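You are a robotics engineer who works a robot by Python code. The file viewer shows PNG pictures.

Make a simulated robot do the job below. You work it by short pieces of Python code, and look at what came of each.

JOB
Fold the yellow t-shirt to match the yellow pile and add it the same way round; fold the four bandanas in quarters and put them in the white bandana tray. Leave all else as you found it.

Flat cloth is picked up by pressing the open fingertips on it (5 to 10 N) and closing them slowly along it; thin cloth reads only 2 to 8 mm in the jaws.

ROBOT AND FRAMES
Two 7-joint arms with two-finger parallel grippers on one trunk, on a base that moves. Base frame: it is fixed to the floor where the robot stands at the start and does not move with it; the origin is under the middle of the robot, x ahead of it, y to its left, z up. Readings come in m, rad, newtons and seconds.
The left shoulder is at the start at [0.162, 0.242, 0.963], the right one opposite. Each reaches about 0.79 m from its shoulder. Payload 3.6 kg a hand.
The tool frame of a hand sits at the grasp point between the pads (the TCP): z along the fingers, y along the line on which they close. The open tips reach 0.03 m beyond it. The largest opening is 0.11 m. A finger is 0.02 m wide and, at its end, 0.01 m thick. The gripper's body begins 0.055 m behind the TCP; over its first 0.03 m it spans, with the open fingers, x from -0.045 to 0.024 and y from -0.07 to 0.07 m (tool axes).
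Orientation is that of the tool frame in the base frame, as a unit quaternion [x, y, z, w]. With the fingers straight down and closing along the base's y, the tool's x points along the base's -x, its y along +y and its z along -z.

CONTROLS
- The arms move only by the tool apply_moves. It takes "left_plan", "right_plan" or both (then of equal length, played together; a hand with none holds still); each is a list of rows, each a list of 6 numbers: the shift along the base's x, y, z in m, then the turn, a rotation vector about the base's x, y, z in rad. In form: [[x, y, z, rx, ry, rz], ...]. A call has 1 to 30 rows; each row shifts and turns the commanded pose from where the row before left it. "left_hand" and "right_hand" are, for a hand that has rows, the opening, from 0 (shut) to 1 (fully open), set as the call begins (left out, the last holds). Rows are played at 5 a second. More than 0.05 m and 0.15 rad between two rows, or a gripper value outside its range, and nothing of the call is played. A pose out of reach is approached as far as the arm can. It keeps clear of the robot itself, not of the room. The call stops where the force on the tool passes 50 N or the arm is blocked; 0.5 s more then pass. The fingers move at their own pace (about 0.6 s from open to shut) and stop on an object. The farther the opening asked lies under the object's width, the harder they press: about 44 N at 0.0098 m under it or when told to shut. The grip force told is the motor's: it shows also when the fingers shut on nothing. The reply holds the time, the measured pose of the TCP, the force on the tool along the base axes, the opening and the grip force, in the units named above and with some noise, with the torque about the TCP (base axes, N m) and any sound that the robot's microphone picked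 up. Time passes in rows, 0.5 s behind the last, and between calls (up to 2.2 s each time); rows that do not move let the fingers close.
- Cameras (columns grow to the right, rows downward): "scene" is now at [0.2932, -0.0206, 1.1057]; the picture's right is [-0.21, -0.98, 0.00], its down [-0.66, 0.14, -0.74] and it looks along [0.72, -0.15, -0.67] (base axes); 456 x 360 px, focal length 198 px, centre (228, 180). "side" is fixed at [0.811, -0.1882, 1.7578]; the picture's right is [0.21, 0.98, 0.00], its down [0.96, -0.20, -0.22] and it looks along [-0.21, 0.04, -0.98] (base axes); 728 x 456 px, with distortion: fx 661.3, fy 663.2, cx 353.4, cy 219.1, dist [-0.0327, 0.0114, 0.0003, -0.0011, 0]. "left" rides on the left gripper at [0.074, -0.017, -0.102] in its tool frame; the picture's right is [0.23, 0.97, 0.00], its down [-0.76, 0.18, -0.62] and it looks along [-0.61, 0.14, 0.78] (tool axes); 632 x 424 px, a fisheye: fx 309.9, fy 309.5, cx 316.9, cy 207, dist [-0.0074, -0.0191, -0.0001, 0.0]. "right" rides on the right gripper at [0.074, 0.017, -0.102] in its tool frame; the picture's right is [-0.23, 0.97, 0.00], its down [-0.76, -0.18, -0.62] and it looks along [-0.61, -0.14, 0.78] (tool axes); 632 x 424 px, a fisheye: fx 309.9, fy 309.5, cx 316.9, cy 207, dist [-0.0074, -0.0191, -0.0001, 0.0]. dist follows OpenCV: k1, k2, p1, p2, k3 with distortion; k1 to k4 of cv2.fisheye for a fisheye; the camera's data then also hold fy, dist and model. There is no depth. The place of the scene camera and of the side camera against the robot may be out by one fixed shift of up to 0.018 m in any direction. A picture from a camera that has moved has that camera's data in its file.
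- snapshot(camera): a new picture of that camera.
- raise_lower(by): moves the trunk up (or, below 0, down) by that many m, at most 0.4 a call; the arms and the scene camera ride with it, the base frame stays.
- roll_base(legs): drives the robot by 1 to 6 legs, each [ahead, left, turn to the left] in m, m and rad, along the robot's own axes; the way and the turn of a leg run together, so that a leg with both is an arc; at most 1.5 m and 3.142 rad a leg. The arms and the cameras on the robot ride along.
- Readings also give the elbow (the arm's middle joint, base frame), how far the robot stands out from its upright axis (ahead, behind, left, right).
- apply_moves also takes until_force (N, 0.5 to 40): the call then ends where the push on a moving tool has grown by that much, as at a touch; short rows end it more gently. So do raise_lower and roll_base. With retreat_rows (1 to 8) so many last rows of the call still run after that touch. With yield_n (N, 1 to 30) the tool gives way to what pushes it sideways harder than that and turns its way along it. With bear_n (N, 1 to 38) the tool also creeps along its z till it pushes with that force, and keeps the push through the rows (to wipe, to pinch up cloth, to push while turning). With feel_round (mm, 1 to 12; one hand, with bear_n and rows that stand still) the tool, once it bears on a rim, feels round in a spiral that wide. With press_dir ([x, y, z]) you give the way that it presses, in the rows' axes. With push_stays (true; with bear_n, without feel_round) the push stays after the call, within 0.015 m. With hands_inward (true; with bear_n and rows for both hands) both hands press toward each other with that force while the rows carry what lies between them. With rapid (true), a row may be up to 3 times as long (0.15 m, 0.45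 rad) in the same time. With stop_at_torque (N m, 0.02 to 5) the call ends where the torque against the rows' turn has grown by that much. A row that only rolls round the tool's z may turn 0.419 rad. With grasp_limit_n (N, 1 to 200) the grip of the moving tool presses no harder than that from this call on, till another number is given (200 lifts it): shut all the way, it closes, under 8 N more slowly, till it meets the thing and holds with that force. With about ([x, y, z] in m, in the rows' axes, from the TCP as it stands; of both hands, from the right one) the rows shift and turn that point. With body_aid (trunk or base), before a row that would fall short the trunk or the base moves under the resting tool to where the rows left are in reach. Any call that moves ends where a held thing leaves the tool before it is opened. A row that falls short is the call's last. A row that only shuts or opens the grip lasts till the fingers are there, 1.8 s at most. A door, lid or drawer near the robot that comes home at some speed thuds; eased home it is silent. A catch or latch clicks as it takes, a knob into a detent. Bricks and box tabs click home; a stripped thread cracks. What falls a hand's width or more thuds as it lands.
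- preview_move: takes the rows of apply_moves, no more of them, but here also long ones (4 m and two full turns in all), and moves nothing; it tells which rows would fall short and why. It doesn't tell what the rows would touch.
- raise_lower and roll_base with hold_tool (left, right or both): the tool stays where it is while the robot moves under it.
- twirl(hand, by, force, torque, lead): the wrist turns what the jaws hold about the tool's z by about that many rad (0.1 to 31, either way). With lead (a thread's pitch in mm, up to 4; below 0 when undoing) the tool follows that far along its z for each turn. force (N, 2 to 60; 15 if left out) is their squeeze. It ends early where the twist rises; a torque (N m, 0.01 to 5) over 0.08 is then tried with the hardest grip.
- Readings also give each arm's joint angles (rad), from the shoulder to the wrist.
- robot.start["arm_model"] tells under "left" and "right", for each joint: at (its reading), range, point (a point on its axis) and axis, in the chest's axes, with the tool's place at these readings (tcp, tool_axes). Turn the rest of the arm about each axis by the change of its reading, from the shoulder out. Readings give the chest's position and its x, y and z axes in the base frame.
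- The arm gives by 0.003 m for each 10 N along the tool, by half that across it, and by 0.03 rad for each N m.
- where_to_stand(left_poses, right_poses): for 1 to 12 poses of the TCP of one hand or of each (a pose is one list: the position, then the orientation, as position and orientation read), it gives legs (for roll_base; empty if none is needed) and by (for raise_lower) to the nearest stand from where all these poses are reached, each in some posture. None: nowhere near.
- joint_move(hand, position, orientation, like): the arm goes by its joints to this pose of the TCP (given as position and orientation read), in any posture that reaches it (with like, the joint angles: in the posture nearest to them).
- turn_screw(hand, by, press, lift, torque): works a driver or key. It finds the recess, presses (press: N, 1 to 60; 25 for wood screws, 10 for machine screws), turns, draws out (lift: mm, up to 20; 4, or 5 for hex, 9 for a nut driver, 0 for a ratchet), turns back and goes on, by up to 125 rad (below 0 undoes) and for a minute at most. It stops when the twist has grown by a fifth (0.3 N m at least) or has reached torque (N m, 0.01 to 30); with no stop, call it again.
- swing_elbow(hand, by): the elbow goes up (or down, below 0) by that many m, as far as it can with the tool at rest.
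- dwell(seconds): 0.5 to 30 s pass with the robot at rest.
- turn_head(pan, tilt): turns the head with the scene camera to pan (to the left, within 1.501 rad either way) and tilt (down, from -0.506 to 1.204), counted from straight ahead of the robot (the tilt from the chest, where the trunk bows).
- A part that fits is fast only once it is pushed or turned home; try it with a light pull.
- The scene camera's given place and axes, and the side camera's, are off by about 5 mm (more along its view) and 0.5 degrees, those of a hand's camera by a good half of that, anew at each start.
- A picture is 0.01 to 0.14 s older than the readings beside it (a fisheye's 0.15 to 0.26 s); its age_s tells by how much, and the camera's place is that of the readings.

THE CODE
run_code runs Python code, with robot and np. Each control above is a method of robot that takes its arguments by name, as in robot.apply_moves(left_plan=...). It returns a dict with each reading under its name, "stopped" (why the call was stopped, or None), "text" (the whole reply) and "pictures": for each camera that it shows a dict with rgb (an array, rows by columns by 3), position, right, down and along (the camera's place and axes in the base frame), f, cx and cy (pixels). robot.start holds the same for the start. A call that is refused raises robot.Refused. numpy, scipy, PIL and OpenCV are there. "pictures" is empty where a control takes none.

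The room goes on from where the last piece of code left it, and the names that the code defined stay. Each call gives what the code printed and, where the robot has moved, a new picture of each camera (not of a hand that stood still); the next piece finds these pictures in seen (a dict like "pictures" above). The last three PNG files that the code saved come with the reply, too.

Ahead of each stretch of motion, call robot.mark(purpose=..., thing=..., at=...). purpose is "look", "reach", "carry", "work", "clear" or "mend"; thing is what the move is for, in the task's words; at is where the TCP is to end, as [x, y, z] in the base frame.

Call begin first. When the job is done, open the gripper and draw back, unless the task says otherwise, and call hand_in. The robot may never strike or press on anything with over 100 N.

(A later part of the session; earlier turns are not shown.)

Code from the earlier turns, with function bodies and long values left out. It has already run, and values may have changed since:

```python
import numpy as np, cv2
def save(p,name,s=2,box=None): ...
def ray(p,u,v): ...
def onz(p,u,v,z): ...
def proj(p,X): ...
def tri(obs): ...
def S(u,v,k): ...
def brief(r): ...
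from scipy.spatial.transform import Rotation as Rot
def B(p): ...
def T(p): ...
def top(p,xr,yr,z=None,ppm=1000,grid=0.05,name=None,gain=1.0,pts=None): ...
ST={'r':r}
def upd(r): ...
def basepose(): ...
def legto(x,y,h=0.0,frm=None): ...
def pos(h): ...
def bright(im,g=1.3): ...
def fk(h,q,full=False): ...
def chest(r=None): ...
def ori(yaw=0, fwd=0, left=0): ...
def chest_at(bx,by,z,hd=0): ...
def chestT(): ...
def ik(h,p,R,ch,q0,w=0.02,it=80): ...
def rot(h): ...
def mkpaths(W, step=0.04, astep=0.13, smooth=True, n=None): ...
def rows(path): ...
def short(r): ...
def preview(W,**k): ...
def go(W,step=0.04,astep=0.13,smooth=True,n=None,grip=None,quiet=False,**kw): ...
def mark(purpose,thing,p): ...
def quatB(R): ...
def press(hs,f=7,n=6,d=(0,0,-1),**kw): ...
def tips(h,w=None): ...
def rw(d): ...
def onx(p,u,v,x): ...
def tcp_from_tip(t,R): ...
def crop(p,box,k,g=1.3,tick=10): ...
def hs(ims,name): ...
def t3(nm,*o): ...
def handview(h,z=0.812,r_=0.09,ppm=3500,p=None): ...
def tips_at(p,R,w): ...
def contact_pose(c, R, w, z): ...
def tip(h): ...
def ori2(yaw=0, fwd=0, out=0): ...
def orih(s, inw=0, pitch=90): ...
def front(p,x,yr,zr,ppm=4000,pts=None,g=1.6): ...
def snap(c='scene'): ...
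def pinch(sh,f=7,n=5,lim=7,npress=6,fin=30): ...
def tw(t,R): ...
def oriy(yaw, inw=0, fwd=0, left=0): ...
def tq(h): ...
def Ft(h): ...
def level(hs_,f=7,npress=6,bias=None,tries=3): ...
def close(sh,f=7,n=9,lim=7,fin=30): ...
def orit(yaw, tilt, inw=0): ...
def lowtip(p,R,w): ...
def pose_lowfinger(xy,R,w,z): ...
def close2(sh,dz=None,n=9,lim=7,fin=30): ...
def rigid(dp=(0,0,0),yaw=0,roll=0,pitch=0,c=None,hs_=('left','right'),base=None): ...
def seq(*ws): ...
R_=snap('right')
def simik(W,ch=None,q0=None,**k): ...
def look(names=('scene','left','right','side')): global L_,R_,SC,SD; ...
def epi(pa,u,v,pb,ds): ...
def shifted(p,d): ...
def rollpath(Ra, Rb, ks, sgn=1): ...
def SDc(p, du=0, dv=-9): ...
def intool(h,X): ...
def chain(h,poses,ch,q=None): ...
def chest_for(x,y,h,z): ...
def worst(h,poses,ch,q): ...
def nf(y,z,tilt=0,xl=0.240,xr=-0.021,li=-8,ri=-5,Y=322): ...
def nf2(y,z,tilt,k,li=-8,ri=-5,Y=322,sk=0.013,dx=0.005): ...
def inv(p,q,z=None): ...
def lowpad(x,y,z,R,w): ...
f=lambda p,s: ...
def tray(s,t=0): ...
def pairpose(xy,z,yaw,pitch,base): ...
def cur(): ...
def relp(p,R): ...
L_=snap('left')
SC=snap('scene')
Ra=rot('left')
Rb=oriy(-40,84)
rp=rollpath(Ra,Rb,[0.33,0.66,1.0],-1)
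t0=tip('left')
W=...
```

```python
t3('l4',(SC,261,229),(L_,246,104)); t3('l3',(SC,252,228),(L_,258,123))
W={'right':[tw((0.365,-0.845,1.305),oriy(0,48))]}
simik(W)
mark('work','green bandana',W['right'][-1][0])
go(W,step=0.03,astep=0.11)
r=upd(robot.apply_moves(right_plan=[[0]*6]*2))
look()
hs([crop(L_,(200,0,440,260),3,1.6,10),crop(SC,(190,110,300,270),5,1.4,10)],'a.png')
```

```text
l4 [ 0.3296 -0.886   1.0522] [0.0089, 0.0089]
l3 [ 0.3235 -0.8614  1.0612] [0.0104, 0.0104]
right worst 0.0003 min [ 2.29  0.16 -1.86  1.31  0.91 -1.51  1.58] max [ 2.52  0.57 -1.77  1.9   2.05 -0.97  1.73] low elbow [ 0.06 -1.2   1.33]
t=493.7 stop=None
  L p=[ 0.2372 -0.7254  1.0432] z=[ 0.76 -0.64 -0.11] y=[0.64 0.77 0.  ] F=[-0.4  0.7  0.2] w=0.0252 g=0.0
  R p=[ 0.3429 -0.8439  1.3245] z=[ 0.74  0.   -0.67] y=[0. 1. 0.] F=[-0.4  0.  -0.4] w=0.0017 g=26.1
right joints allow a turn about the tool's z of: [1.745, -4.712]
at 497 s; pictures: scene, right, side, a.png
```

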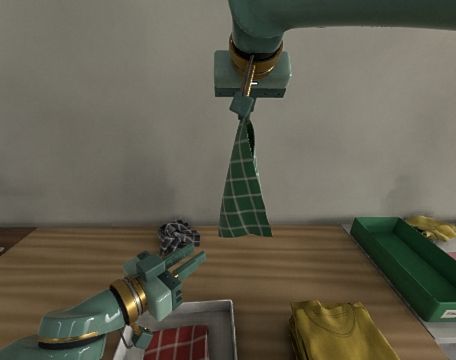

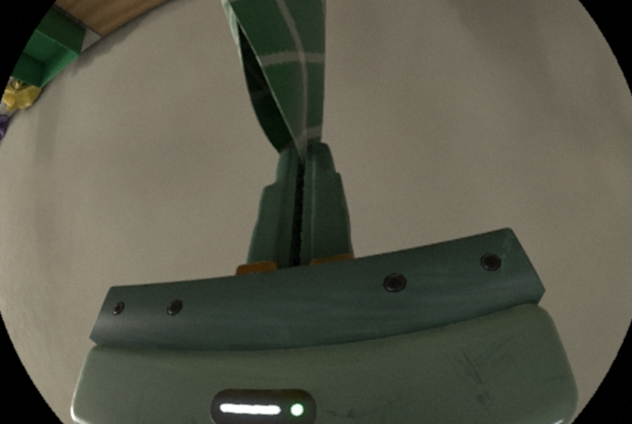

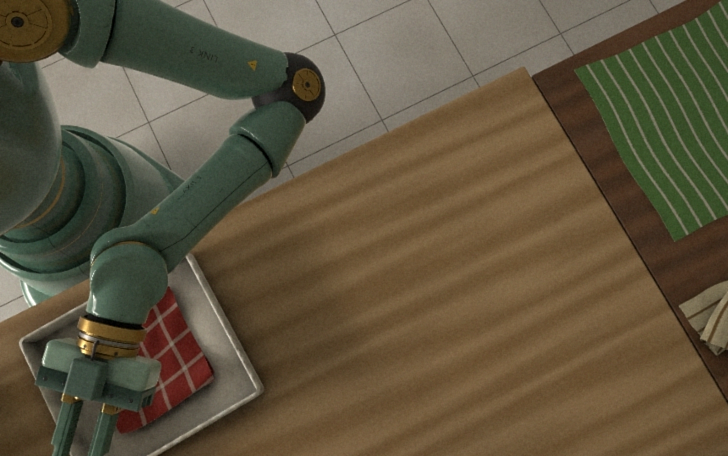

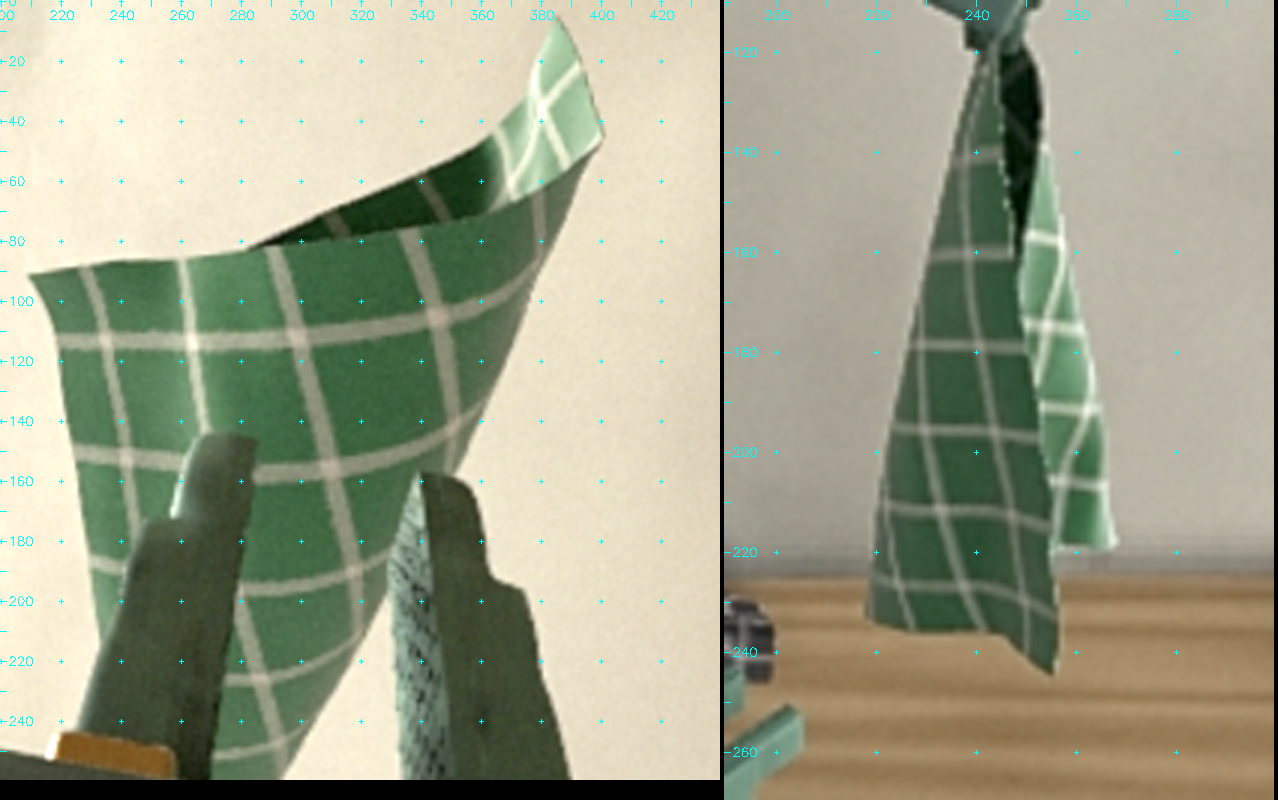

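```python
D=t3('D',(SC,255.5,244.5),(L_,209,91)); D1=t3('l1',(SC,251,240),(L_,228,88)); D2=t3('l2',(SC,241.5,236),(L_,260,85)); D3=t3('l3',(SC,227.5,235),(L_,290,82))
E1=t3('e1',(SC,256.5,233),(L_,217,113)); X1=t3('x1',(SC,249.5,230),(L_,235,113)); E2=t3('e2',(SC,255,215),(L_,225,151))
print(np.degrees(np.arctan2(*(D1-D)[[1,0]])),np.degrees(np.arctan2(*(D2-D)[[1,0]])),np.degrees(np.arctan2(*(X1-E1)[[1,0]])),np.linalg.norm(D-tip('right')))
```

```text
D [ 0.2848 -0.873   1.038 ] [0.0012, 0.0012]
l1 [ 0.2998 -0.8656  1.0357] [0.0004, 0.0004]
l2 [ 0.318  -0.8458  1.0302] [0.0019, 0.0019]
l3 [ 0.3242 -0.8151  1.0235] [0.0067, 0.0067]
e1 [ 0.298  -0.8759  1.0595] [0.001, 0.001]
x1 [ 0.3086 -0.8622  1.0577] [0.0007, 0.0007]
e2 [ 0.3112 -0.873   1.0984] [0.0007, 0.0007]
26.298820299116976 39.34975812031615 52.12169971627161 0.2801398702636843
at 497 s; pictures: none, as the robot has not moved
```

```python
W={'right':[tw((0.39,-0.795,1.305),oriy(-24,48))],'left':[tw((0.265,-0.792,1.060),oriy(8,72))]}
simik(W); preview(W)
```

```text
right worst 0.0003 min [ 2.37 -0.37 -1.96  0.48  2.04 -1.9   1.59] max [ 2.5   0.17 -1.84  1.31  2.22 -1.53  1.78] low elbow [ 0.05 -0.92  1.35]
left worst 0.0002 min [ 0.61 -0.12 -0.88  2.12 -0.05 -2.09  1.03] max [ 0.66  0.84 -0.83  2.37  0.27 -0.69  1.37] low elbow [-0.02 -0.6   0.91]
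rows 7 every row is in reach
at 500 s; pictures: scene, side
```

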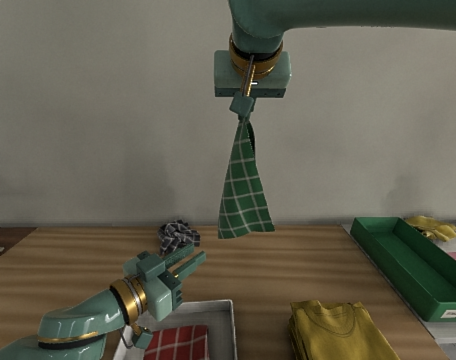

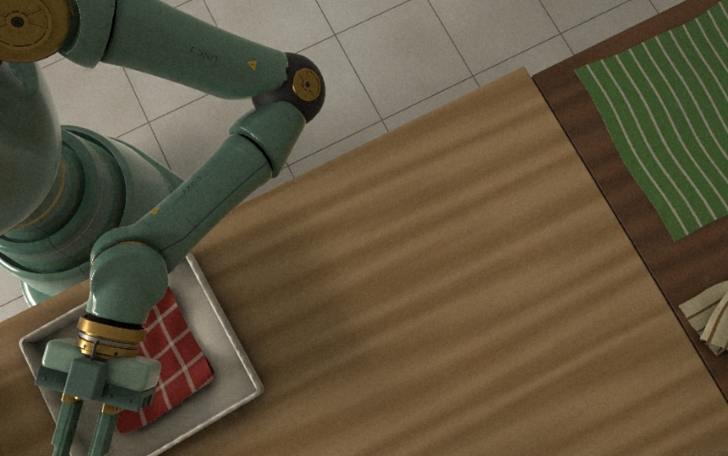

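```python
look()
hs([crop(L_,(180,0,440,260),3,1.6,10),crop(SC,(190,110,300,270),5,1.4,10)],'a.png'); print(ST['r']['left_elbow'] if 'left_elbow' in ST['r'] else list(ST['r'].keys()))
```

```text
[0.4679, -0.1891, 1.0]
at 500 s; pictures: a.png
```

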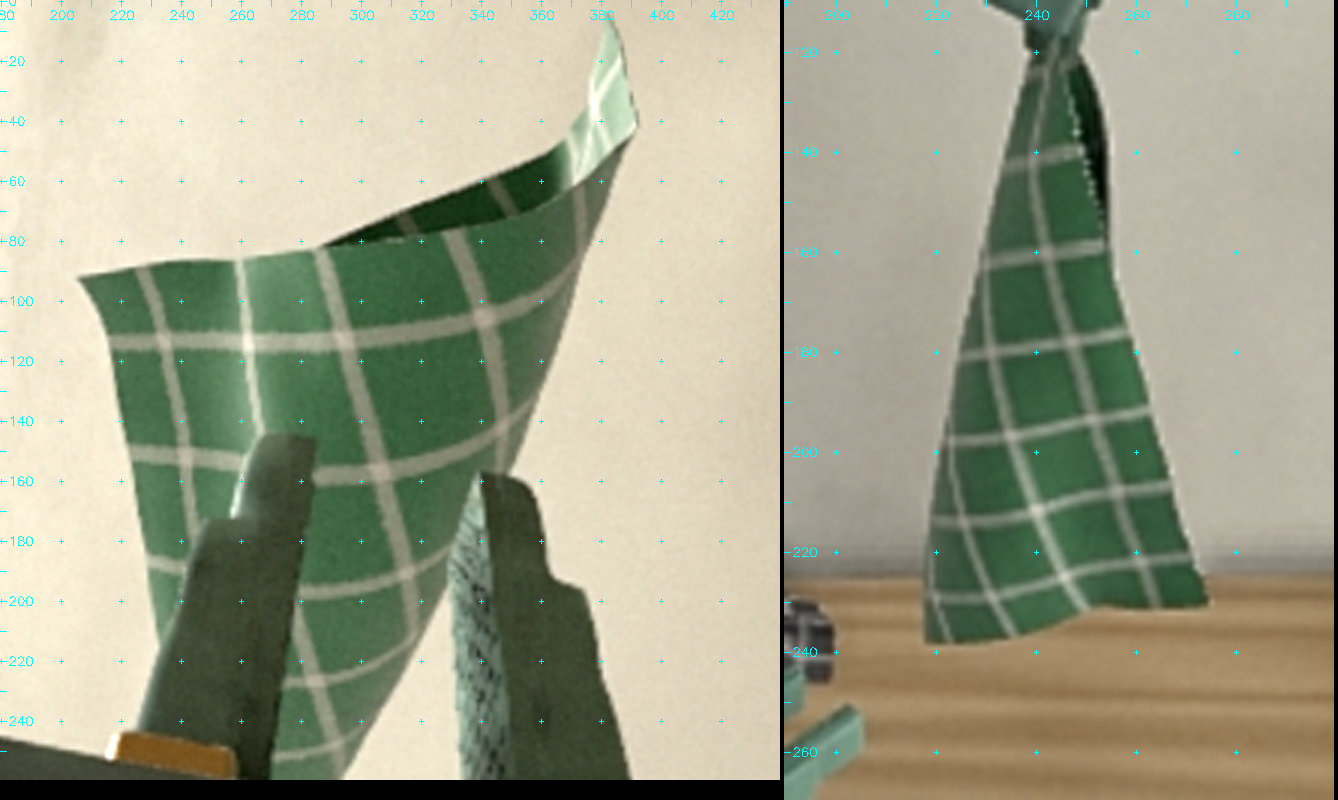

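```python
D=t3('D',(SC,274.5,230.5),(L_,206,92)); D1=t3('l1',(SC,264.5,231),(L_,226,89)); D2=t3('l2',(SC,250,231),(L_,260,86)); D3=t3('l3',(SC,236,236),(L_,286,82))
ims=[]
for i in range(5):
    rr=robot.snapshot(camera='scene'); print(rr.get('time_s'),rr['pictures']['scene'].get('age_s')); ims.append(crop(rr['pictures']['scene'],(205,170,290,255),3,1.4,10))
hs(ims,'a.png')
```

```text
D [ 0.3144 -0.9213  1.0528] [0.0011, 0.0011]
l1 [ 0.3221 -0.8994  1.045 ] [0.0012, 0.0012]
l2 [ 0.3341 -0.8661  1.0347] [0.001, 0.001]
l3 [ 0.3292 -0.8315  1.0226] [0.0004, 0.0004]
None 0.027
None 0.027
None 0.027
None 0.027
None 0.027
at 500 s; pictures: a.png
```

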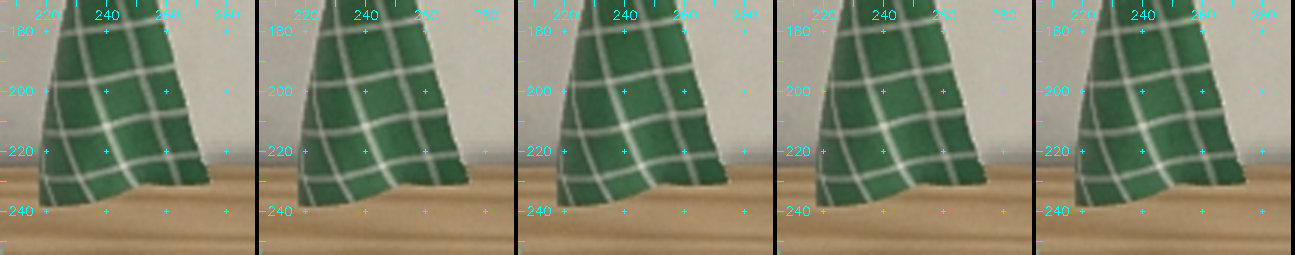

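```python
ims=[];iml=[]
for i in range(4):
    upd(robot.dwell(seconds=0.6)); look(); ims.append(crop(SC,(205,170,290,255),3,1.4,10)); iml.append(crop(L_,(180,40,310,140),2,1.6,10))
hs(ims,'a.png'); hs(iml,'b.png')
```

```text
at 504 s; pictures: scene, side, a.png, b.png
```

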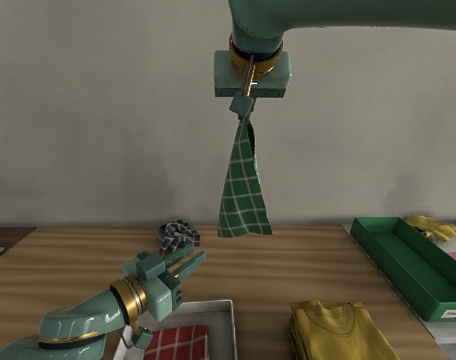

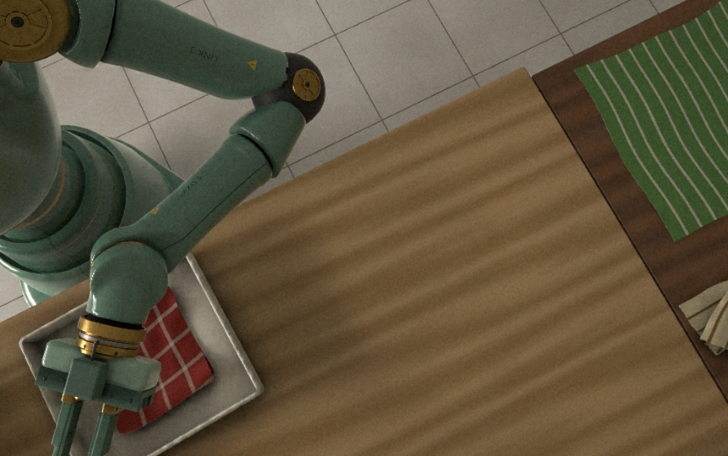

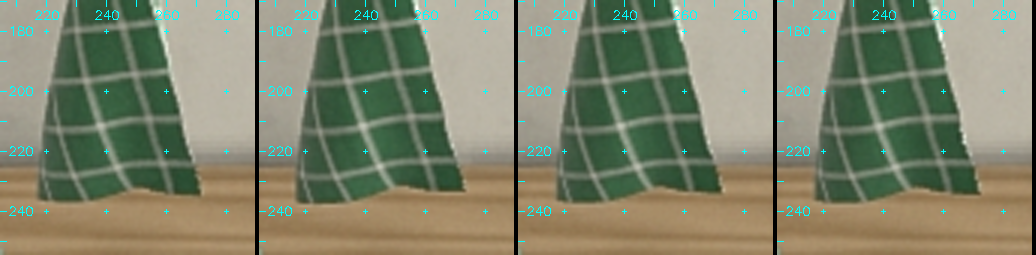

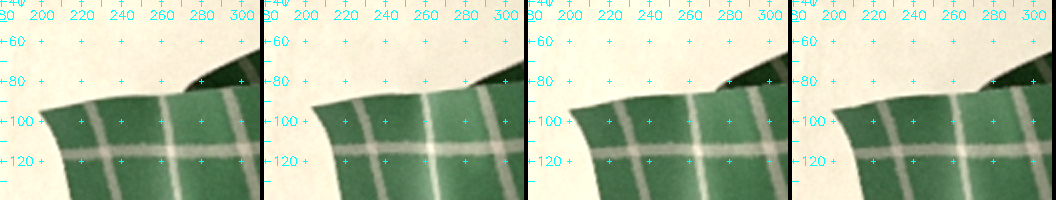

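```python
D=t3('D',(SC,272,234.5),(L_,199,94)); D1=t3('l1',(SC,262,234),(L_,221,90)); D2=t3('l2',(SC,248,232.5),(L_,259,86))
print(np.degrees(np.arctan2(*(D1-D)[[1,0]])),np.degrees(np.arctan2(*(D2-D)[[1,0]])))
rel=D-tip('right'); print(rel)
def Rz(a): return Rot.from_euler('z',np.radians(a)).as_matrix()
for tr,yr,yl in (((0.38,-0.81,1.31),-28,15),((0.38,-0.84,1.31),-35,12),((0.39,-0.86,1.30),-40,8)):
    Dn=np.array(tr)+Rz(yr)@rel; Rl=oriy(yl,68); print(Dn)
    W={'right':[tw(tr,oriy(yr,48))],'left':[tw(Dn+[0.003,0,0.012]-0.035*Rl[:,2],Rl)]}
    simik(W); preview(W)
```

```text
D [ 0.3013 -0.9129  1.0519] [0.0008, 0.0008]
l1 [ 0.3117 -0.8922  1.0441] [0.0005, 0.0005]
l2 [ 0.329  -0.8611  1.0337] [0.0003, 0.0003]
63.265082027728724 61.88615524318296
[-0.0643 -0.0685 -0.2528]
[ 0.2911 -0.8403  1.0572]
right worst 0.0002 min [ 2.43 -0.35 -2.01  0.55  2.04 -1.92  1.59] max [ 2.52  0.17 -1.84  1.31  2.3  -1.53  1.86] low elbow [ 0.04 -0.93  1.36]
left worst 0.0002 min [ 0.66 -0.38 -0.9   1.86 -0.06 -2.3   1.03] max [ 0.72  0.84 -0.84  2.37  0.27 -0.69  1.55] low elbow [-0.01 -0.59  0.92]
rows 8 every row is in reach
[ 0.2881 -0.8592  1.0572]
right worst 0.0002 min [ 2.43 -0.33 -2.06  0.55  2.04 -2.    1.59] max [ 2.53  0.17 -1.84  1.31  2.36 -1.53  1.95] low elbow [ 0.05 -0.93  1.36]
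left worst 0.0002 min [ 0.66 -0.38 -0.93  1.85 -0.02 -2.3   1.03] max [ 0.73  0.84 -0.85  2.36  0.28 -0.69  1.56] low elbow [-0.   -0.59  0.92]
rows 8 every row is in reach
[ 0.2968 -0.8711  1.0472]
right worst 0.0002 min [ 2.38 -0.36 -2.11  0.44  2.04 -2.04  1.59] max [ 2.52  0.17 -1.84  1.31  2.36 -1.53  1.97] low elbow [ 0.05 -0.93  1.35]
left worst 0.0002 min [ 0.66 -0.37 -0.92  1.85 -0.06 -2.16  1.03] max [ 0.7   0.84 -0.85  2.35  0.28 -0.69  1.46] low elbow [-0.   -0.56  0.92]
rows 7 every row is in reach
at 504 s; pictures: scene, side
```

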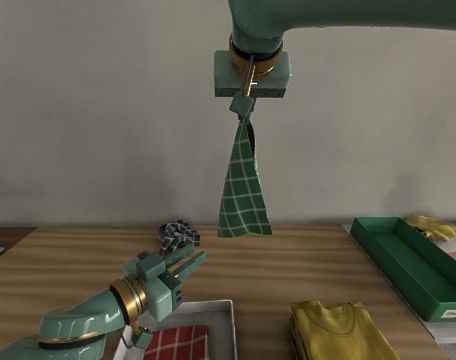

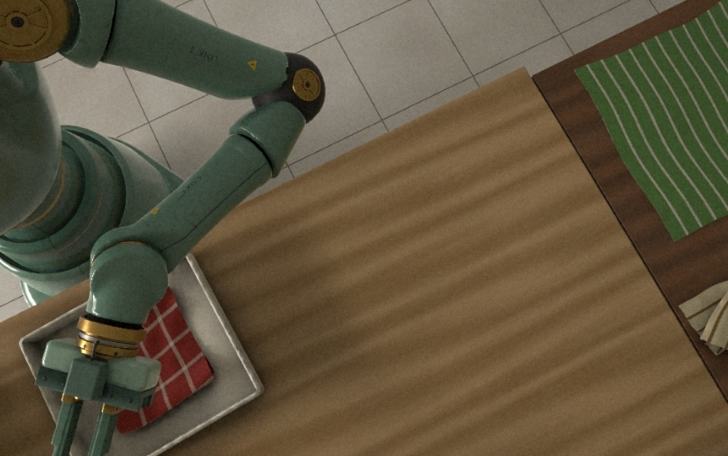

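```python
tr,yr,yl=(0.385,-0.84,1.315),-36,10
Dn=np.array(tr)+Rz(yr)@rel; Rl=oriy(yl,68); tl=Dn+[0.003,0,0.012]-0.035*Rl[:,2]; ch=chestT()
for q0 in ([0.66,0.84,-0.86,2.37,0.27,-0.69,1.03],[1.1,0.7,-1.3,2.37,0.5,-0.8,1.3],[1.5,0.7,-1.6,2.3,0.6,-0.9,1.5],[1.9,0.7,-1.9,2.3,0.6,-0.9,1.8]):
    chain('left',[(tip('left'),rot('left')),((tip('left')+tl)/2,oriy(-15,76)),(tl,Rl),(tl+0.05*Rl[:,2],Rl)],ch,np.array(q0)); print()
```

```text
left [ 0.26 -0.74  1.04] [ 0.67  0.84 -0.85  2.32  0.26 -0.69  1.03] 0.0 [-0.05 -0.36  1.  ]
   left [ 0.26 -0.8   1.06] [ 0.69  0.2  -0.9   2.31  0.24 -1.76  1.26] 0.0001 [ 0.   -0.54  0.93]
   left [ 0.26 -0.86  1.09] [ 0.72 -0.38 -0.9   1.88 -0.03 -2.24  1.48] 0.0001 [-0.01 -0.71  0.96]
   left [ 0.31 -0.86  1.07] [ 0.79 -0.3  -0.86  1.77  0.01 -2.11  1.49] 0.0001 [ 0.01 -0.69  0.96]

   left [ 0.26 -0.74  1.04] [ 0.88  0.93 -1.1   2.32  0.07 -0.69  1.34] 0.0001 [-0.03 -0.34  1.04]
   left [ 0.26 -0.8   1.06] [ 0.88  0.33 -1.06  2.31  0.35 -1.84  1.53] 0.0 [ 0.04 -0.5   0.97]
   left [ 0.26 -0.86  1.09] [ 0.84 -0.3  -0.97  1.88  0.22 -2.42  1.71] 0.0 [ 0.02 -0.69  0.97]
   left [ 0.31 -0.86  1.07] [ 0.92 -0.21 -0.96  1.77  0.25 -2.27  1.72] 0.0001 [ 0.05 -0.66  0.98]

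   left [ 0.26 -0.74  1.04] [ 1.15  0.98 -1.41  2.32 -0.1  -0.73  1.65] 0.0 [-0.01 -0.33  1.08]
   left [ 0.26 -0.8   1.06] [ 1.12  0.42 -1.28  2.31  0.47 -1.91  1.81] 0.0 [ 0.07 -0.47  1.02]
   left [ 0.26 -0.86  1.09] [ 0.96 -0.22 -1.06  1.88  0.52 -2.62  2.  ] 0.0001 [ 0.05 -0.67  0.99]
   left [ 0.31 -0.86  1.07] [ 1.07 -0.12 -1.1   1.77  0.55 -2.42  2.  ] 0.0 [ 0.08 -0.64  1.01]

   left [ 0.26 -0.74  1.04] [ 1.49  0.98 -1.79  2.32 -0.25 -0.82  1.98] 0.0 [ 0.02 -0.33  1.13]
   left [ 0.26 -0.8   1.06] [ 1.41  0.46 -1.55  2.31  0.6  -1.95  2.11] 0.0 [ 0.1  -0.46  1.1 ]
   left [ 0.26 -0.86  1.09] [ 1.1  -0.16 -1.15  1.88  0.89 -2.84  2.35] 0.0001 [ 0.08 -0.65  1.02]
   left [ 0.31 -0.86  1.07] [ 1.28 -0.03 -1.28  1.77  0.9  -2.54  2.34] 0.0 [ 0.11 -0.62  1.06]
at 504 s; pictures: none, as the robot has not moved
```

```python
W={'right':[tw(tr,oriy(yr,48))],'left':[tw(tl-0.005*Rl[:,2],Rl)]}
mark('reach','green bandana second corner',W['left'][-1][0])
upd(robot.swing_elbow(hand='left',by=0.05))
go(W,step=0.02,astep=0.075,grip={'left':0.04})
print(T(ST['r']['left_elbow']))
upd(robot.dwell(seconds=2.5))
look()
hs([crop(L_,(200,20,440,260),3,1.6,10),crop(SC,(190,110,300,270),5,1.4,10)],'a.png')
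```

```text
t=508.1 stop=None
  L p=[ 0.2323 -0.868   1.101 ] z=[ 0.91  0.16 -0.38] y=[-0.17  0.99  0.  ] F=[-0.   0.6 -0.1] w=0.04 g=0.1
  R p=[ 0.366  -0.8266  1.3355] z=[ 0.6  -0.44 -0.66] y=[ 0.59  0.81 -0.  ] F=[-0.5  0.1 -0.4] w=0.0017 g=27.0
left joints allow a turn about the tool's z of: [5.236, -0.175]
right joints allow a turn about the tool's z of: [1.047, -4.887]
[ 0.0275 -0.692   0.974 ]
at 512 s; pictures: scene, right, left, side, a.png
```

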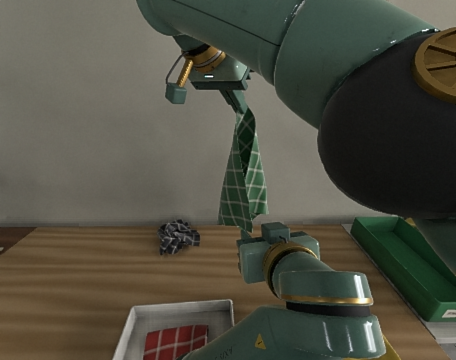

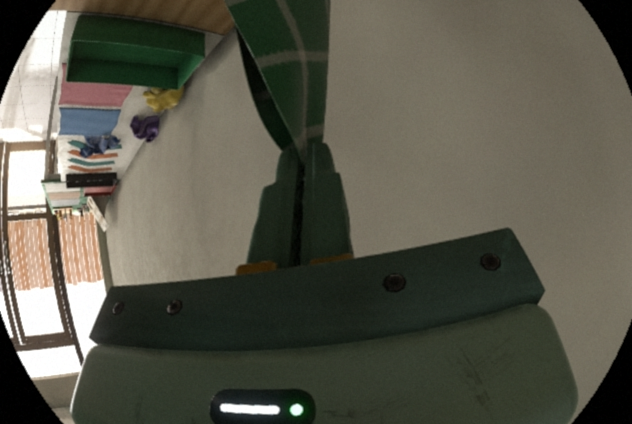

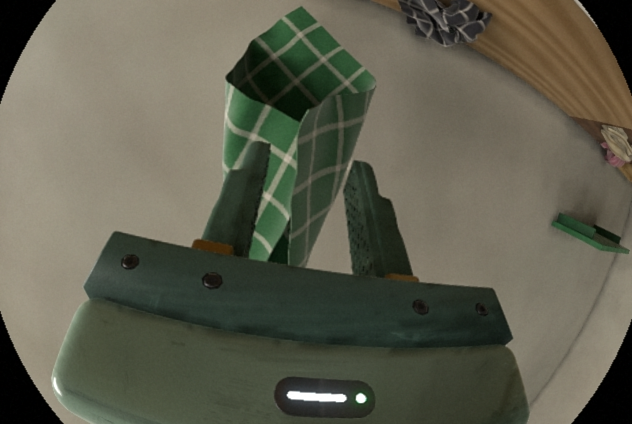

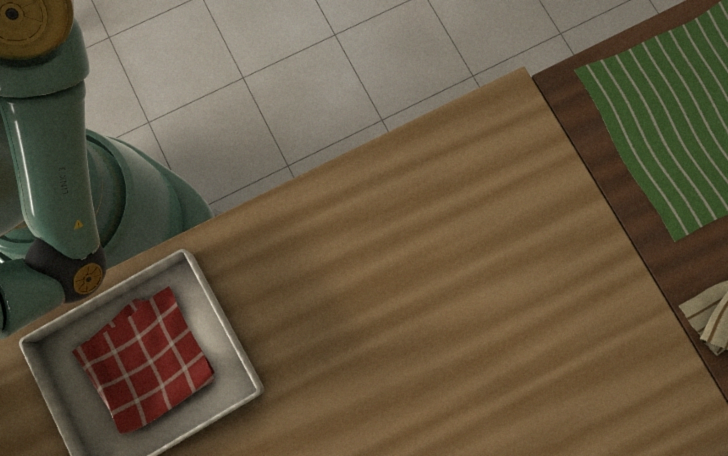

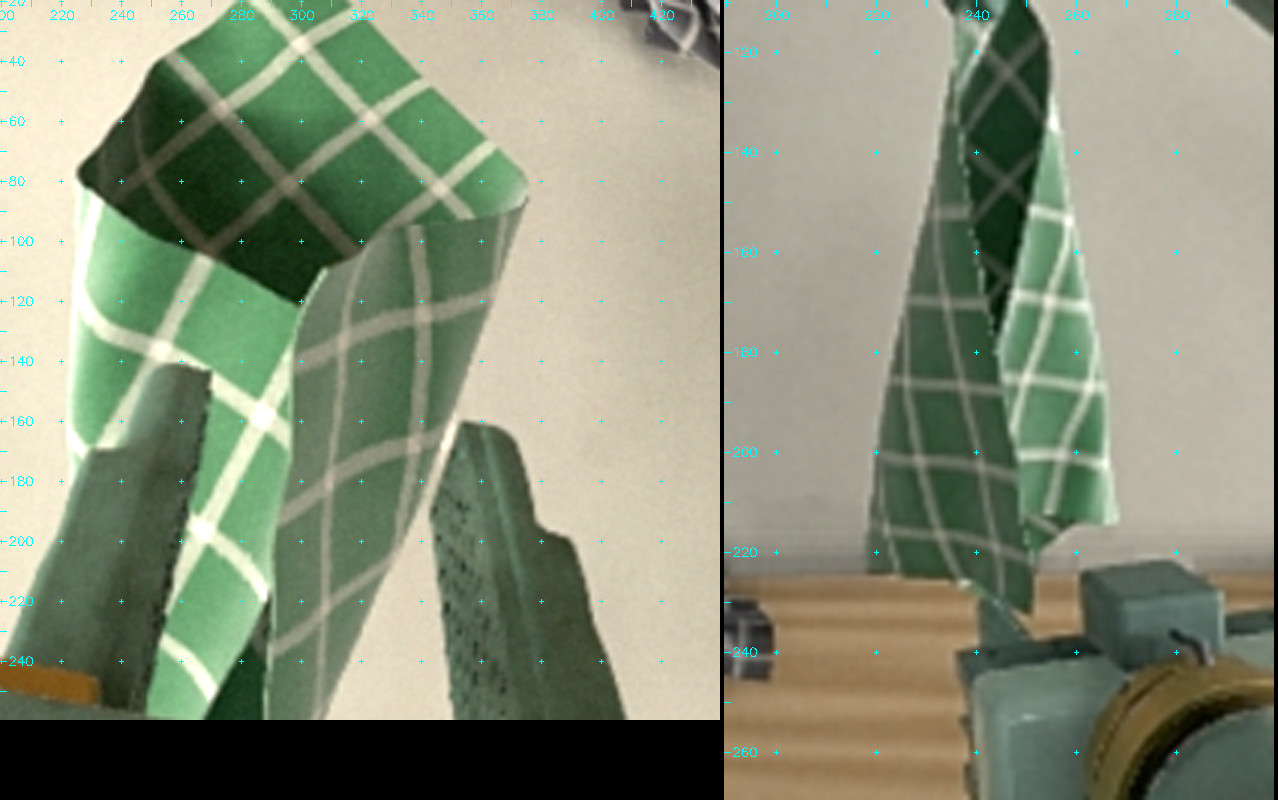

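```python
D=t3('D',(SC,251,232),(L_,308,109)); D1=t3('l1',(SC,245,228.5),(L_,319,105)); E1=t3('e1',(SC,250.5,221),(L_,297,141)); X1=t3('x1',(SC,244,220),(L_,314,135)); E2=t3('e2',(SC,248,205),(L_,292,193))
for p in (D,D1,E1,X1,E2): print(intool('left',p))
Pl=t3('P l',(SC,255,213),(L_,268,105)); print(intool('left',Pl))
```

```text
D [ 0.2942 -0.8626  1.0628] [0.0007, 0.0007]
l1 [ 0.3127 -0.8513  1.0577] [0.0003, 0.0003]
e1 [ 0.3069 -0.8621  1.0838] [0.0004, 0.0004]
x1 [ 0.318  -0.8487  1.0783] [0.0001, 0.0001]
e2 [ 0.3163 -0.856   1.1206] [0.0001, 0.0001]
[ 0.0113 -0.0047  0.0718]
[0.0084 0.0033 0.0924]
[-0.0129 -0.0064  0.0755]
[-0.0128  0.0049  0.0898]
[-0.0509 -0.002   0.0711]
P l [ 0.3656 -0.8801  1.0636] [0.0014, 0.0014]
[-0.0149 -0.0343  0.1338]
at 512 s; pictures: none, as the robot has not moved
```

```python
Rl=rot('left'); p=pos('left')+Rl@np.array([0.0005,-0.001,0.062])
mark('reach','green bandana second corner',p)
go({'left':[(p,Rl)]},step=0.016,quiet=True)
r=upd(robot.apply_moves(left_plan=[[0]*6]*5,left_hand=0,grasp_limit_n=30)); short(r)
look()
hs([crop(L_,(200,20,440,260),3,1.6,10),crop(SC,(190,110,300,270),5,1.4,10)],'a.png')
```

```text
t=515.3 stop=None
  L p=[ 0.2894 -0.8595  1.0767] z=[ 0.91  0.16 -0.38] y=[-0.18  0.98 -0.  ] F=[-0.2  0.6 -0.2] w=0.0017 g=26.8
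  R p=[ 0.3664 -0.8267  1.3351] z=[ 0.6  -0.44 -0.66] y=[ 0.59  0.81 -0.  ] F=[-0.5  0.1 -0.1] w=0.0017 g=26.9
left joints allow a turn about the tool's z of: [5.76, -1.047]
at 515 s; pictures: scene, left, side, a.png
```

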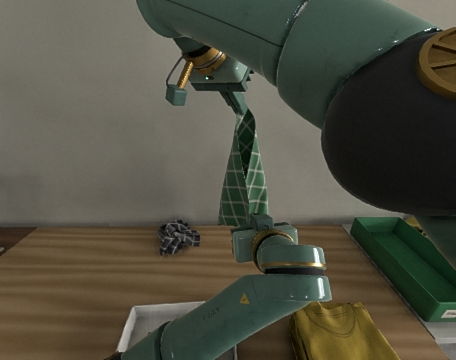

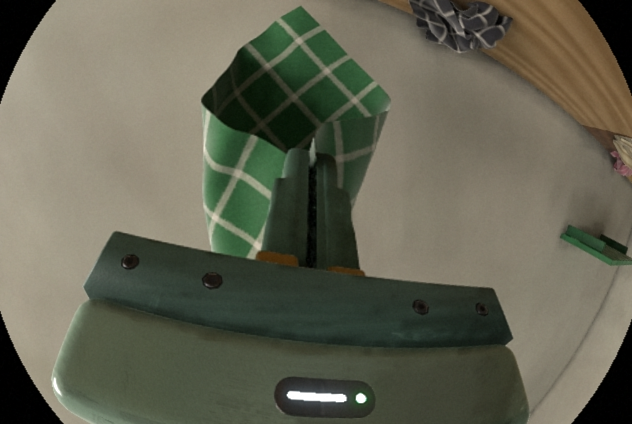

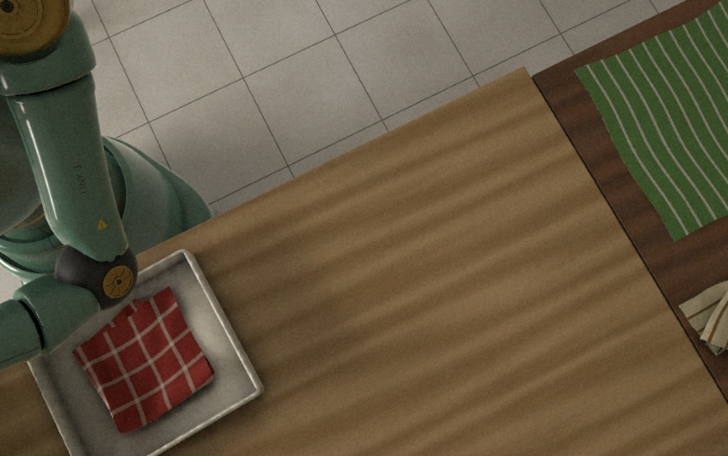

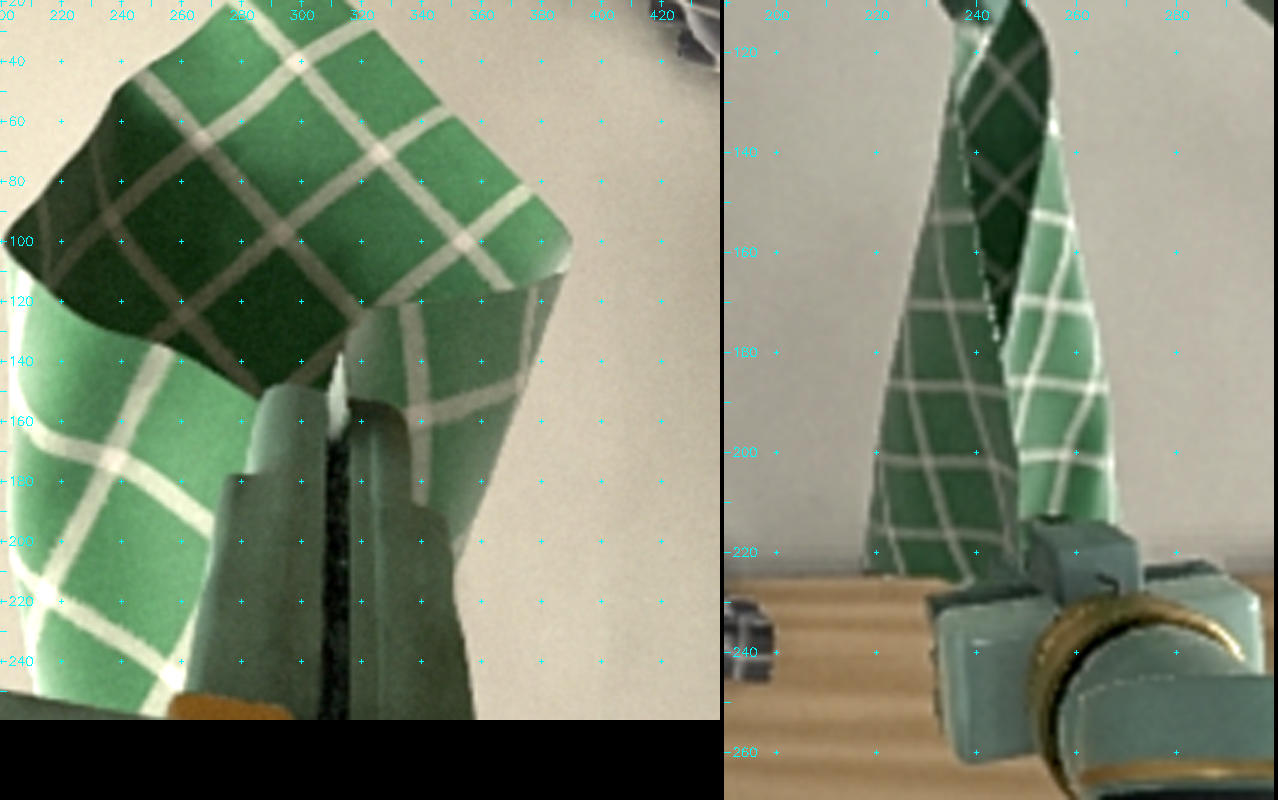

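```python
def nfm(y,z,tilt=0,xn=-0.012,xf=0.254,dyn=0,dzn=0,li=-5,ri=8,off=(0,0),YL=0,YR=0):
    return {'left':tw((xn+off[0],y+dyn+off[1],z+dzn),oriy(YL,li,0,tilt)),'right':tw((xf+off[0],y+off[1],z),oriy(YR,ri,0,tilt))}
bp=basepose(); BG=np.array([-0.305,-0.315,0]); off=(bp[0]-BG[0],bp[1]-BG[1]); print(bp,off)
fin=nfm(-0.385,1.16,off=off)
mid={'left':tw((0.19,-0.84,1.10),oriy(0,35)),'right':tw((0.37,-0.87,1.27),oriy(-15,30))}
W=seq(mid,fin); simik(W); preview(W)
pa=mkpaths(W); print(np.linalg.norm((pa['left'][0]+0.03*pa['left'][1].as_matrix()[:,:,2])-(pa['right'][0]+0.03*pa['right'][1].as_matrix()[:,:,2]),axis=1).round(3))
ch=chest_for(*BG,1.189)
for h in ('left','right'):
    q=np.array(ST['r'][h+'_joint angles'])
    for p,R in zip(pa[h][0],pa[h][1].as_matrix()): q,e,el=ik(h,p,R,chestT(),q)
    S=[nfm(-0.385,1.16),nfm(-0.385,1.088),nfm(-0.30,1.0,-10),nfm(-0.19,0.91,-15),nfm(-0.25,0.915,5),nfm(-0.325,0.88,20),nfm(-0.367,0.819,33)]
    chain(h,[(s[h][0]+0.03*s[h][1][:,2],s[h][1]) for s in S],ch,q)
```

```text
[-0.2456 -0.8194 -0.0107] (np.float64(0.05937715880484426), np.float64(-0.5044271107811964))
left worst 0.1775 min [ 0.63 -0.38 -1.31  1.69  0.32 -2.84  1.63] max [ 2.13  0.01 -0.7   2.11  2.84 -2.14  2.91] low elbow [-0.03 -0.71  0.94]
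right worst 0.0013 min [ 2.05 -0.38 -1.64  0.37  1.97 -2.24  1.78] max [ 2.31  0.24 -1.45  1.2   2.49 -2.17  1.97] low elbow [ 0.11 -1.11  1.29]
rows 10 every row is in reach
[0.259 0.255 0.252 0.25  0.249 0.25  0.251 0.251 0.253 0.257 0.266]
   left [-0.01 -0.38  1.16] [ 2.13 -0.01 -1.31  1.72  2.84 -2.14  2.58] 0.0001 [ 0.05 -0.11  1.32]
   left [-0.01 -0.38  1.09] [ 1.95 -0.01 -1.37  1.84  2.62 -2.05  2.59] 0.0 [ 0.07 -0.11  1.26]
   left [-0.01 -0.3   1.  ] [ 1.59  0.37 -1.34  2.28  2.26 -1.95  2.52] 0.0003 [0.07 0.01 1.15]
   left [-0.01 -0.19  0.91] [ 1.13  0.87 -1.22  2.47  1.94 -1.85  2.08] 0.0 [-0.04  0.15  1.07]
   left [-0.01 -0.25  0.92] [ 1.49  0.38 -1.55  2.25  2.19 -2.12  2.6 ] 0.0 [0.06 0.01 1.12]
   left [-0.01 -0.32  0.88] [ 1.54 -0.06 -1.75  1.81  2.32 -2.19  2.7 ] 0.0001 [ 0.07 -0.12  1.13]
   left [-0.01 -0.37  0.82] [ 1.42 -0.37 -1.93  1.32  2.39 -2.29  2.63] 0.0001 [ 0.03 -0.21  1.09]
   right [ 0.25 -0.38  1.16] [ 2.05  0.26 -1.46  1.24  2.5  -2.23  1.81] 0.0002 [ 0.06 -0.61  1.29]
   right [ 0.25 -0.38  1.09] [ 1.9   0.31 -1.45  1.38  2.31 -2.11  1.81] 0.0003 [ 0.07 -0.62  1.24]
   right [ 0.25 -0.3   1.  ] [ 1.79 -0.05 -1.57  1.1   2.14 -2.09  1.84] 0.0 [ 0.08 -0.51  1.21]
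   right [ 0.25 -0.19  0.91] [ 1.61 -0.38 -1.64  0.71  1.9  -1.92  1.72] 0.037 [ 0.04 -0.41  1.14]
   right [ 0.25 -0.25  0.92] [ 1.58 -0.03 -1.53  1.12  1.84 -1.69  1.67] 0.0001 [ 0.08 -0.52  1.14]
   right [ 0.25 -0.32  0.88] [ 1.4   0.35 -1.42  1.43  1.72 -1.41  1.48] 0.0001 [ 0.06 -0.64  1.1 ]
   right [ 0.25 -0.37  0.82] [ 1.17  0.51 -1.3   1.41  1.71 -1.12  1.09] 0.0 [ 0.02 -0.68  1.04]
at 515 s; pictures: scene, side
```

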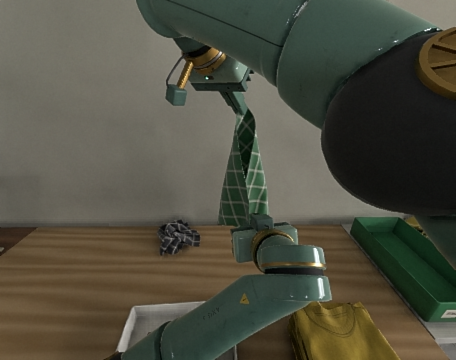

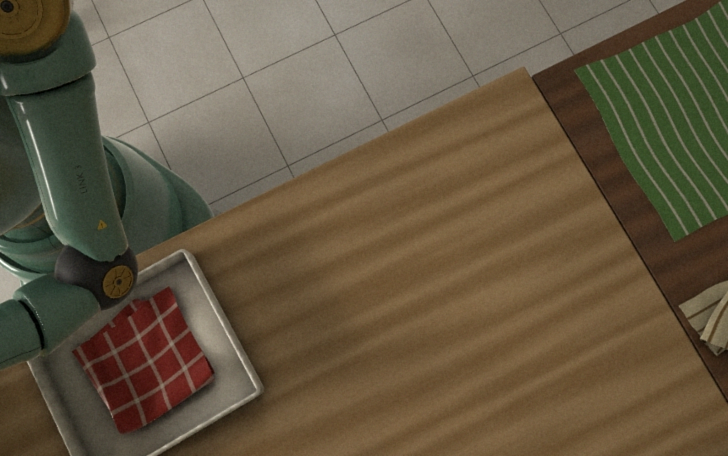

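```python
fin=nfm(-0.315,1.16,off=off)
for mid in ({'left':tw((0.21,-0.80,1.09),oriy(-10,38)),'right':tw((0.37,-0.84,1.275),oriy(-18,32))},
            {'left':tw((0.20,-0.77,1.10),oriy(-15,35)),'right':tw((0.36,-0.84,1.27),oriy(-20,30))}):
    W=seq(mid,fin); simik(W); preview(W)
    pa=mkpaths(W); print(np.linalg.norm((pa['left'][0]+0.03*pa['left'][1].as_matrix()[:,:,2])-(pa['right'][0]+0.03*pa['right'][1].as_matrix()[:,:,2]),axis=1).round(3))
print(ST['r']['left_joint angles'])
```

```text
left worst 0.2826 min [-0.12 -0.38 -1.08  1.74  0.32 -2.84  1.44] max [ 0.96 -0.18 -0.55  2.48  0.89 -2.28  1.78] low elbow [-0.18 -0.71  0.9 ]
right worst 0.0013 min [ 2.04 -0.38 -1.64  0.37  1.97 -2.25  1.8 ] max [ 2.31  0.02 -1.43  1.    2.46 -2.17  1.96] low elbow [ 0.12 -1.04  1.29]
rows 11 left hand would fall short: row 11 (row 11: joint 5 at its end (1 is at the shoulder); short by 0.005 m and 0.017 rad; the last pose is in reach with the trunk moved by 0.1 m; with body_aid the robot looks for a place from which the rows are in reach)
[0.259 0.257 0.255 0.252 0.25  0.248 0.246 0.244 0.243 0.246 0.253 0.266]
left worst 0.2822 min [-0.14 -0.38 -1.1   1.74  0.32 -2.84  1.27] max [ 0.96 -0.16 -0.45  2.49  0.93 -2.28  1.78] low elbow [-0.18 -0.71  0.9 ]
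right worst 0.0013 min [ 2.04 -0.38 -1.64  0.37  1.97 -2.26  1.81] max [ 2.31  0.02 -1.41  1.    2.45 -2.17  1.98] low elbow [ 0.12 -1.04  1.29]
rows 12 left hand would fall short: row 12 (row 12: joint 5 at its end (1 is at the shoulder); short by 0.006 m and 0.017 rad; the last pose is in reach with the trunk moved by 0.1 m; with body_aid the robot looks for a place from which the rows are in reach)
[0.259 0.255 0.252 0.25  0.248 0.246 0.244 0.242 0.24  0.24  0.243 0.252 0.266]
[0.963, -0.18, -0.988, 1.745, 0.319, -2.278, 1.777]
at 515 s; pictures: scene, side
```

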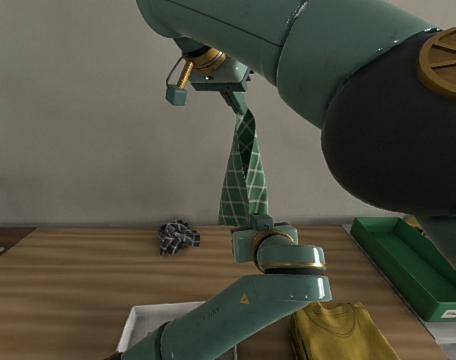

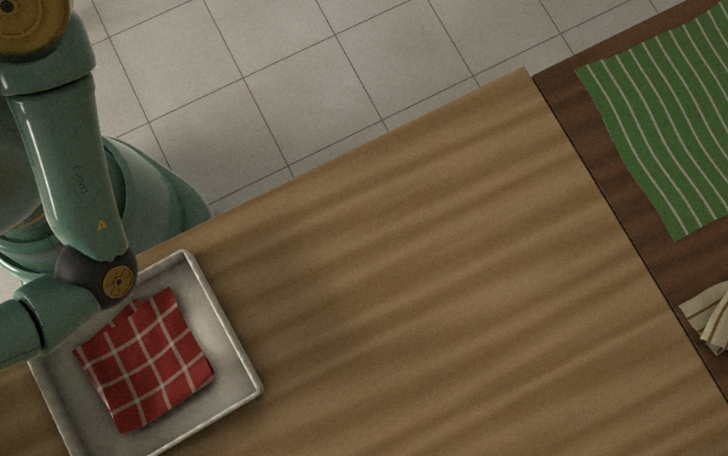

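```python
fin=nfm(-0.36,1.15,off=off,li=0)
mid={'left':tw((0.19,-0.835,1.10),oriy(0,35)),'right':tw((0.37,-0.865,1.27),oriy(-15,30))}
W=seq(mid,fin); k=dict(step=0.025,astep=0.08); pa=mkpaths(W,**k)
rr=robot.preview_move(**{h+'_plan':rows(v).tolist() for h,v in pa.items()}); print(rr['text'])
if 'every row' in rr['text']:
    mark('work','green bandana',fin['left'][0])
    go(W,**k); print(ST['r']['left_joint angles'],ST['r']['right_joint angles'],T(ST['r']['left_elbow']),T(ST['r']['right_elbow']), np.linalg.norm(tip('left')-tip('right')))
```

```text
every row is in reach
t=520.7 stop=None
  L p=[ 0.0478 -0.8646  1.1809] z=[ 0.01 -0.   -1.  ] y=[-0.  1. -0.] F=[ 5.2 -0.4 -0.3] w=0.0017 g=27.6
  R p=[ 0.3076 -0.8643  1.1792] z=[ 0.13  0.   -0.99] y=[-0.  1.  0.] F=[-5.4 -0.2  0.4] w=0.0017 g=26.7
left joints allow a turn about the tool's z of: [5.76, -0.873]
right joints allow a turn about the tool's z of: [1.745, -5.236]
[2.306, 0.093, -1.471, 1.847, 2.766, -1.878, 2.388] [2.091, 0.178, -1.562, 1.164, 2.503, -2.117, 1.721] [ 0.0846 -0.5769  1.3608] [ 0.1108 -1.0874  1.299 ] 0.2634218274252462
at 521 s; pictures: scene, right, left, side
```

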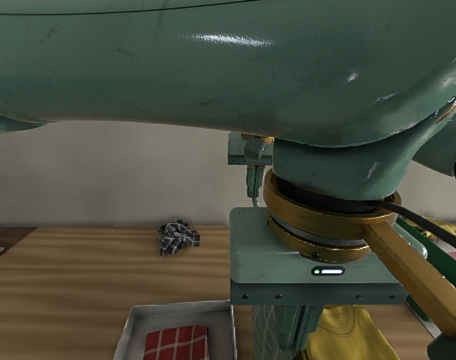

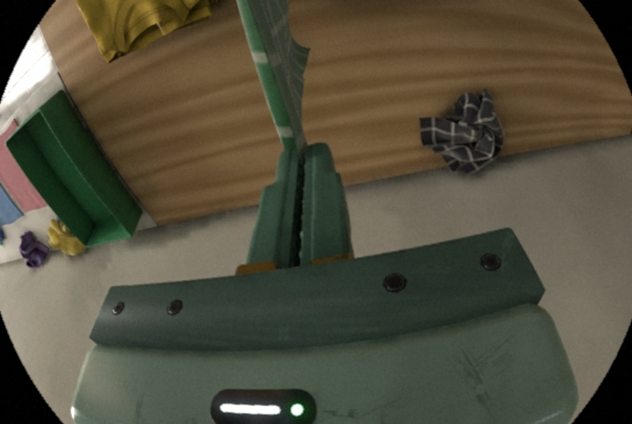

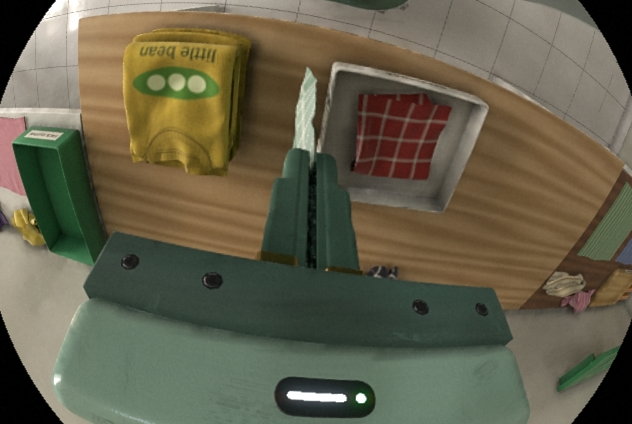

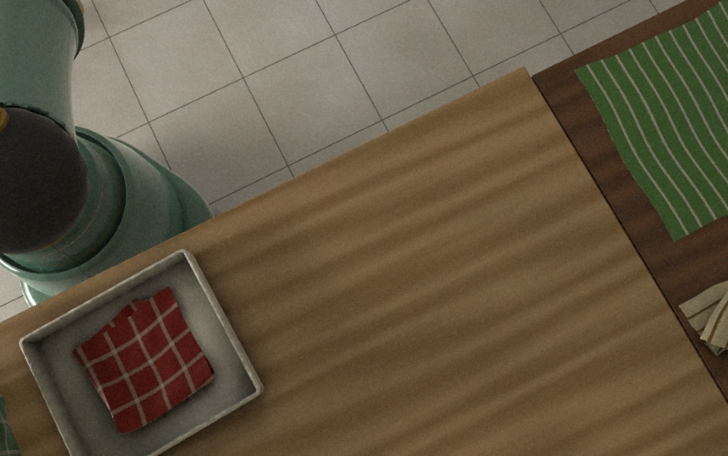

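```python
leg=legto(-0.300,-0.315,0.0); print(leg)
mark('carry','green bandana',(-0.01,-0.36,1.18))
r=upd(robot.roll_base(legs=[leg])); short(r); print(basepose())
upd(robot.dwell(seconds=1.0)); look()
hs([bright(L_['rgb']),bright(R_['rgb'])],'a.png')
```

```text
[-0.0570753250431265, 0.5041313803174141, 0.010699999999999987]
t=526.0 stop=None
  L p=[-0.005  -0.3607  1.1803] z=[ 0.01 -0.   -1.  ] y=[-0.  1. -0.] F=[ 5.6 -0.4 -0.1] w=0.0017 g=27.0
  R p=[ 0.2552 -0.3604  1.179 ] z=[ 0.12  0.   -0.99] y=[0. 1. 0.] F=[-5.6 -0.1  0.3] w=0.0017 g=26.5
[-0.2994 -0.3095 -0.0037]
at 527 s; pictures: scene, right, left, side, a.png
```

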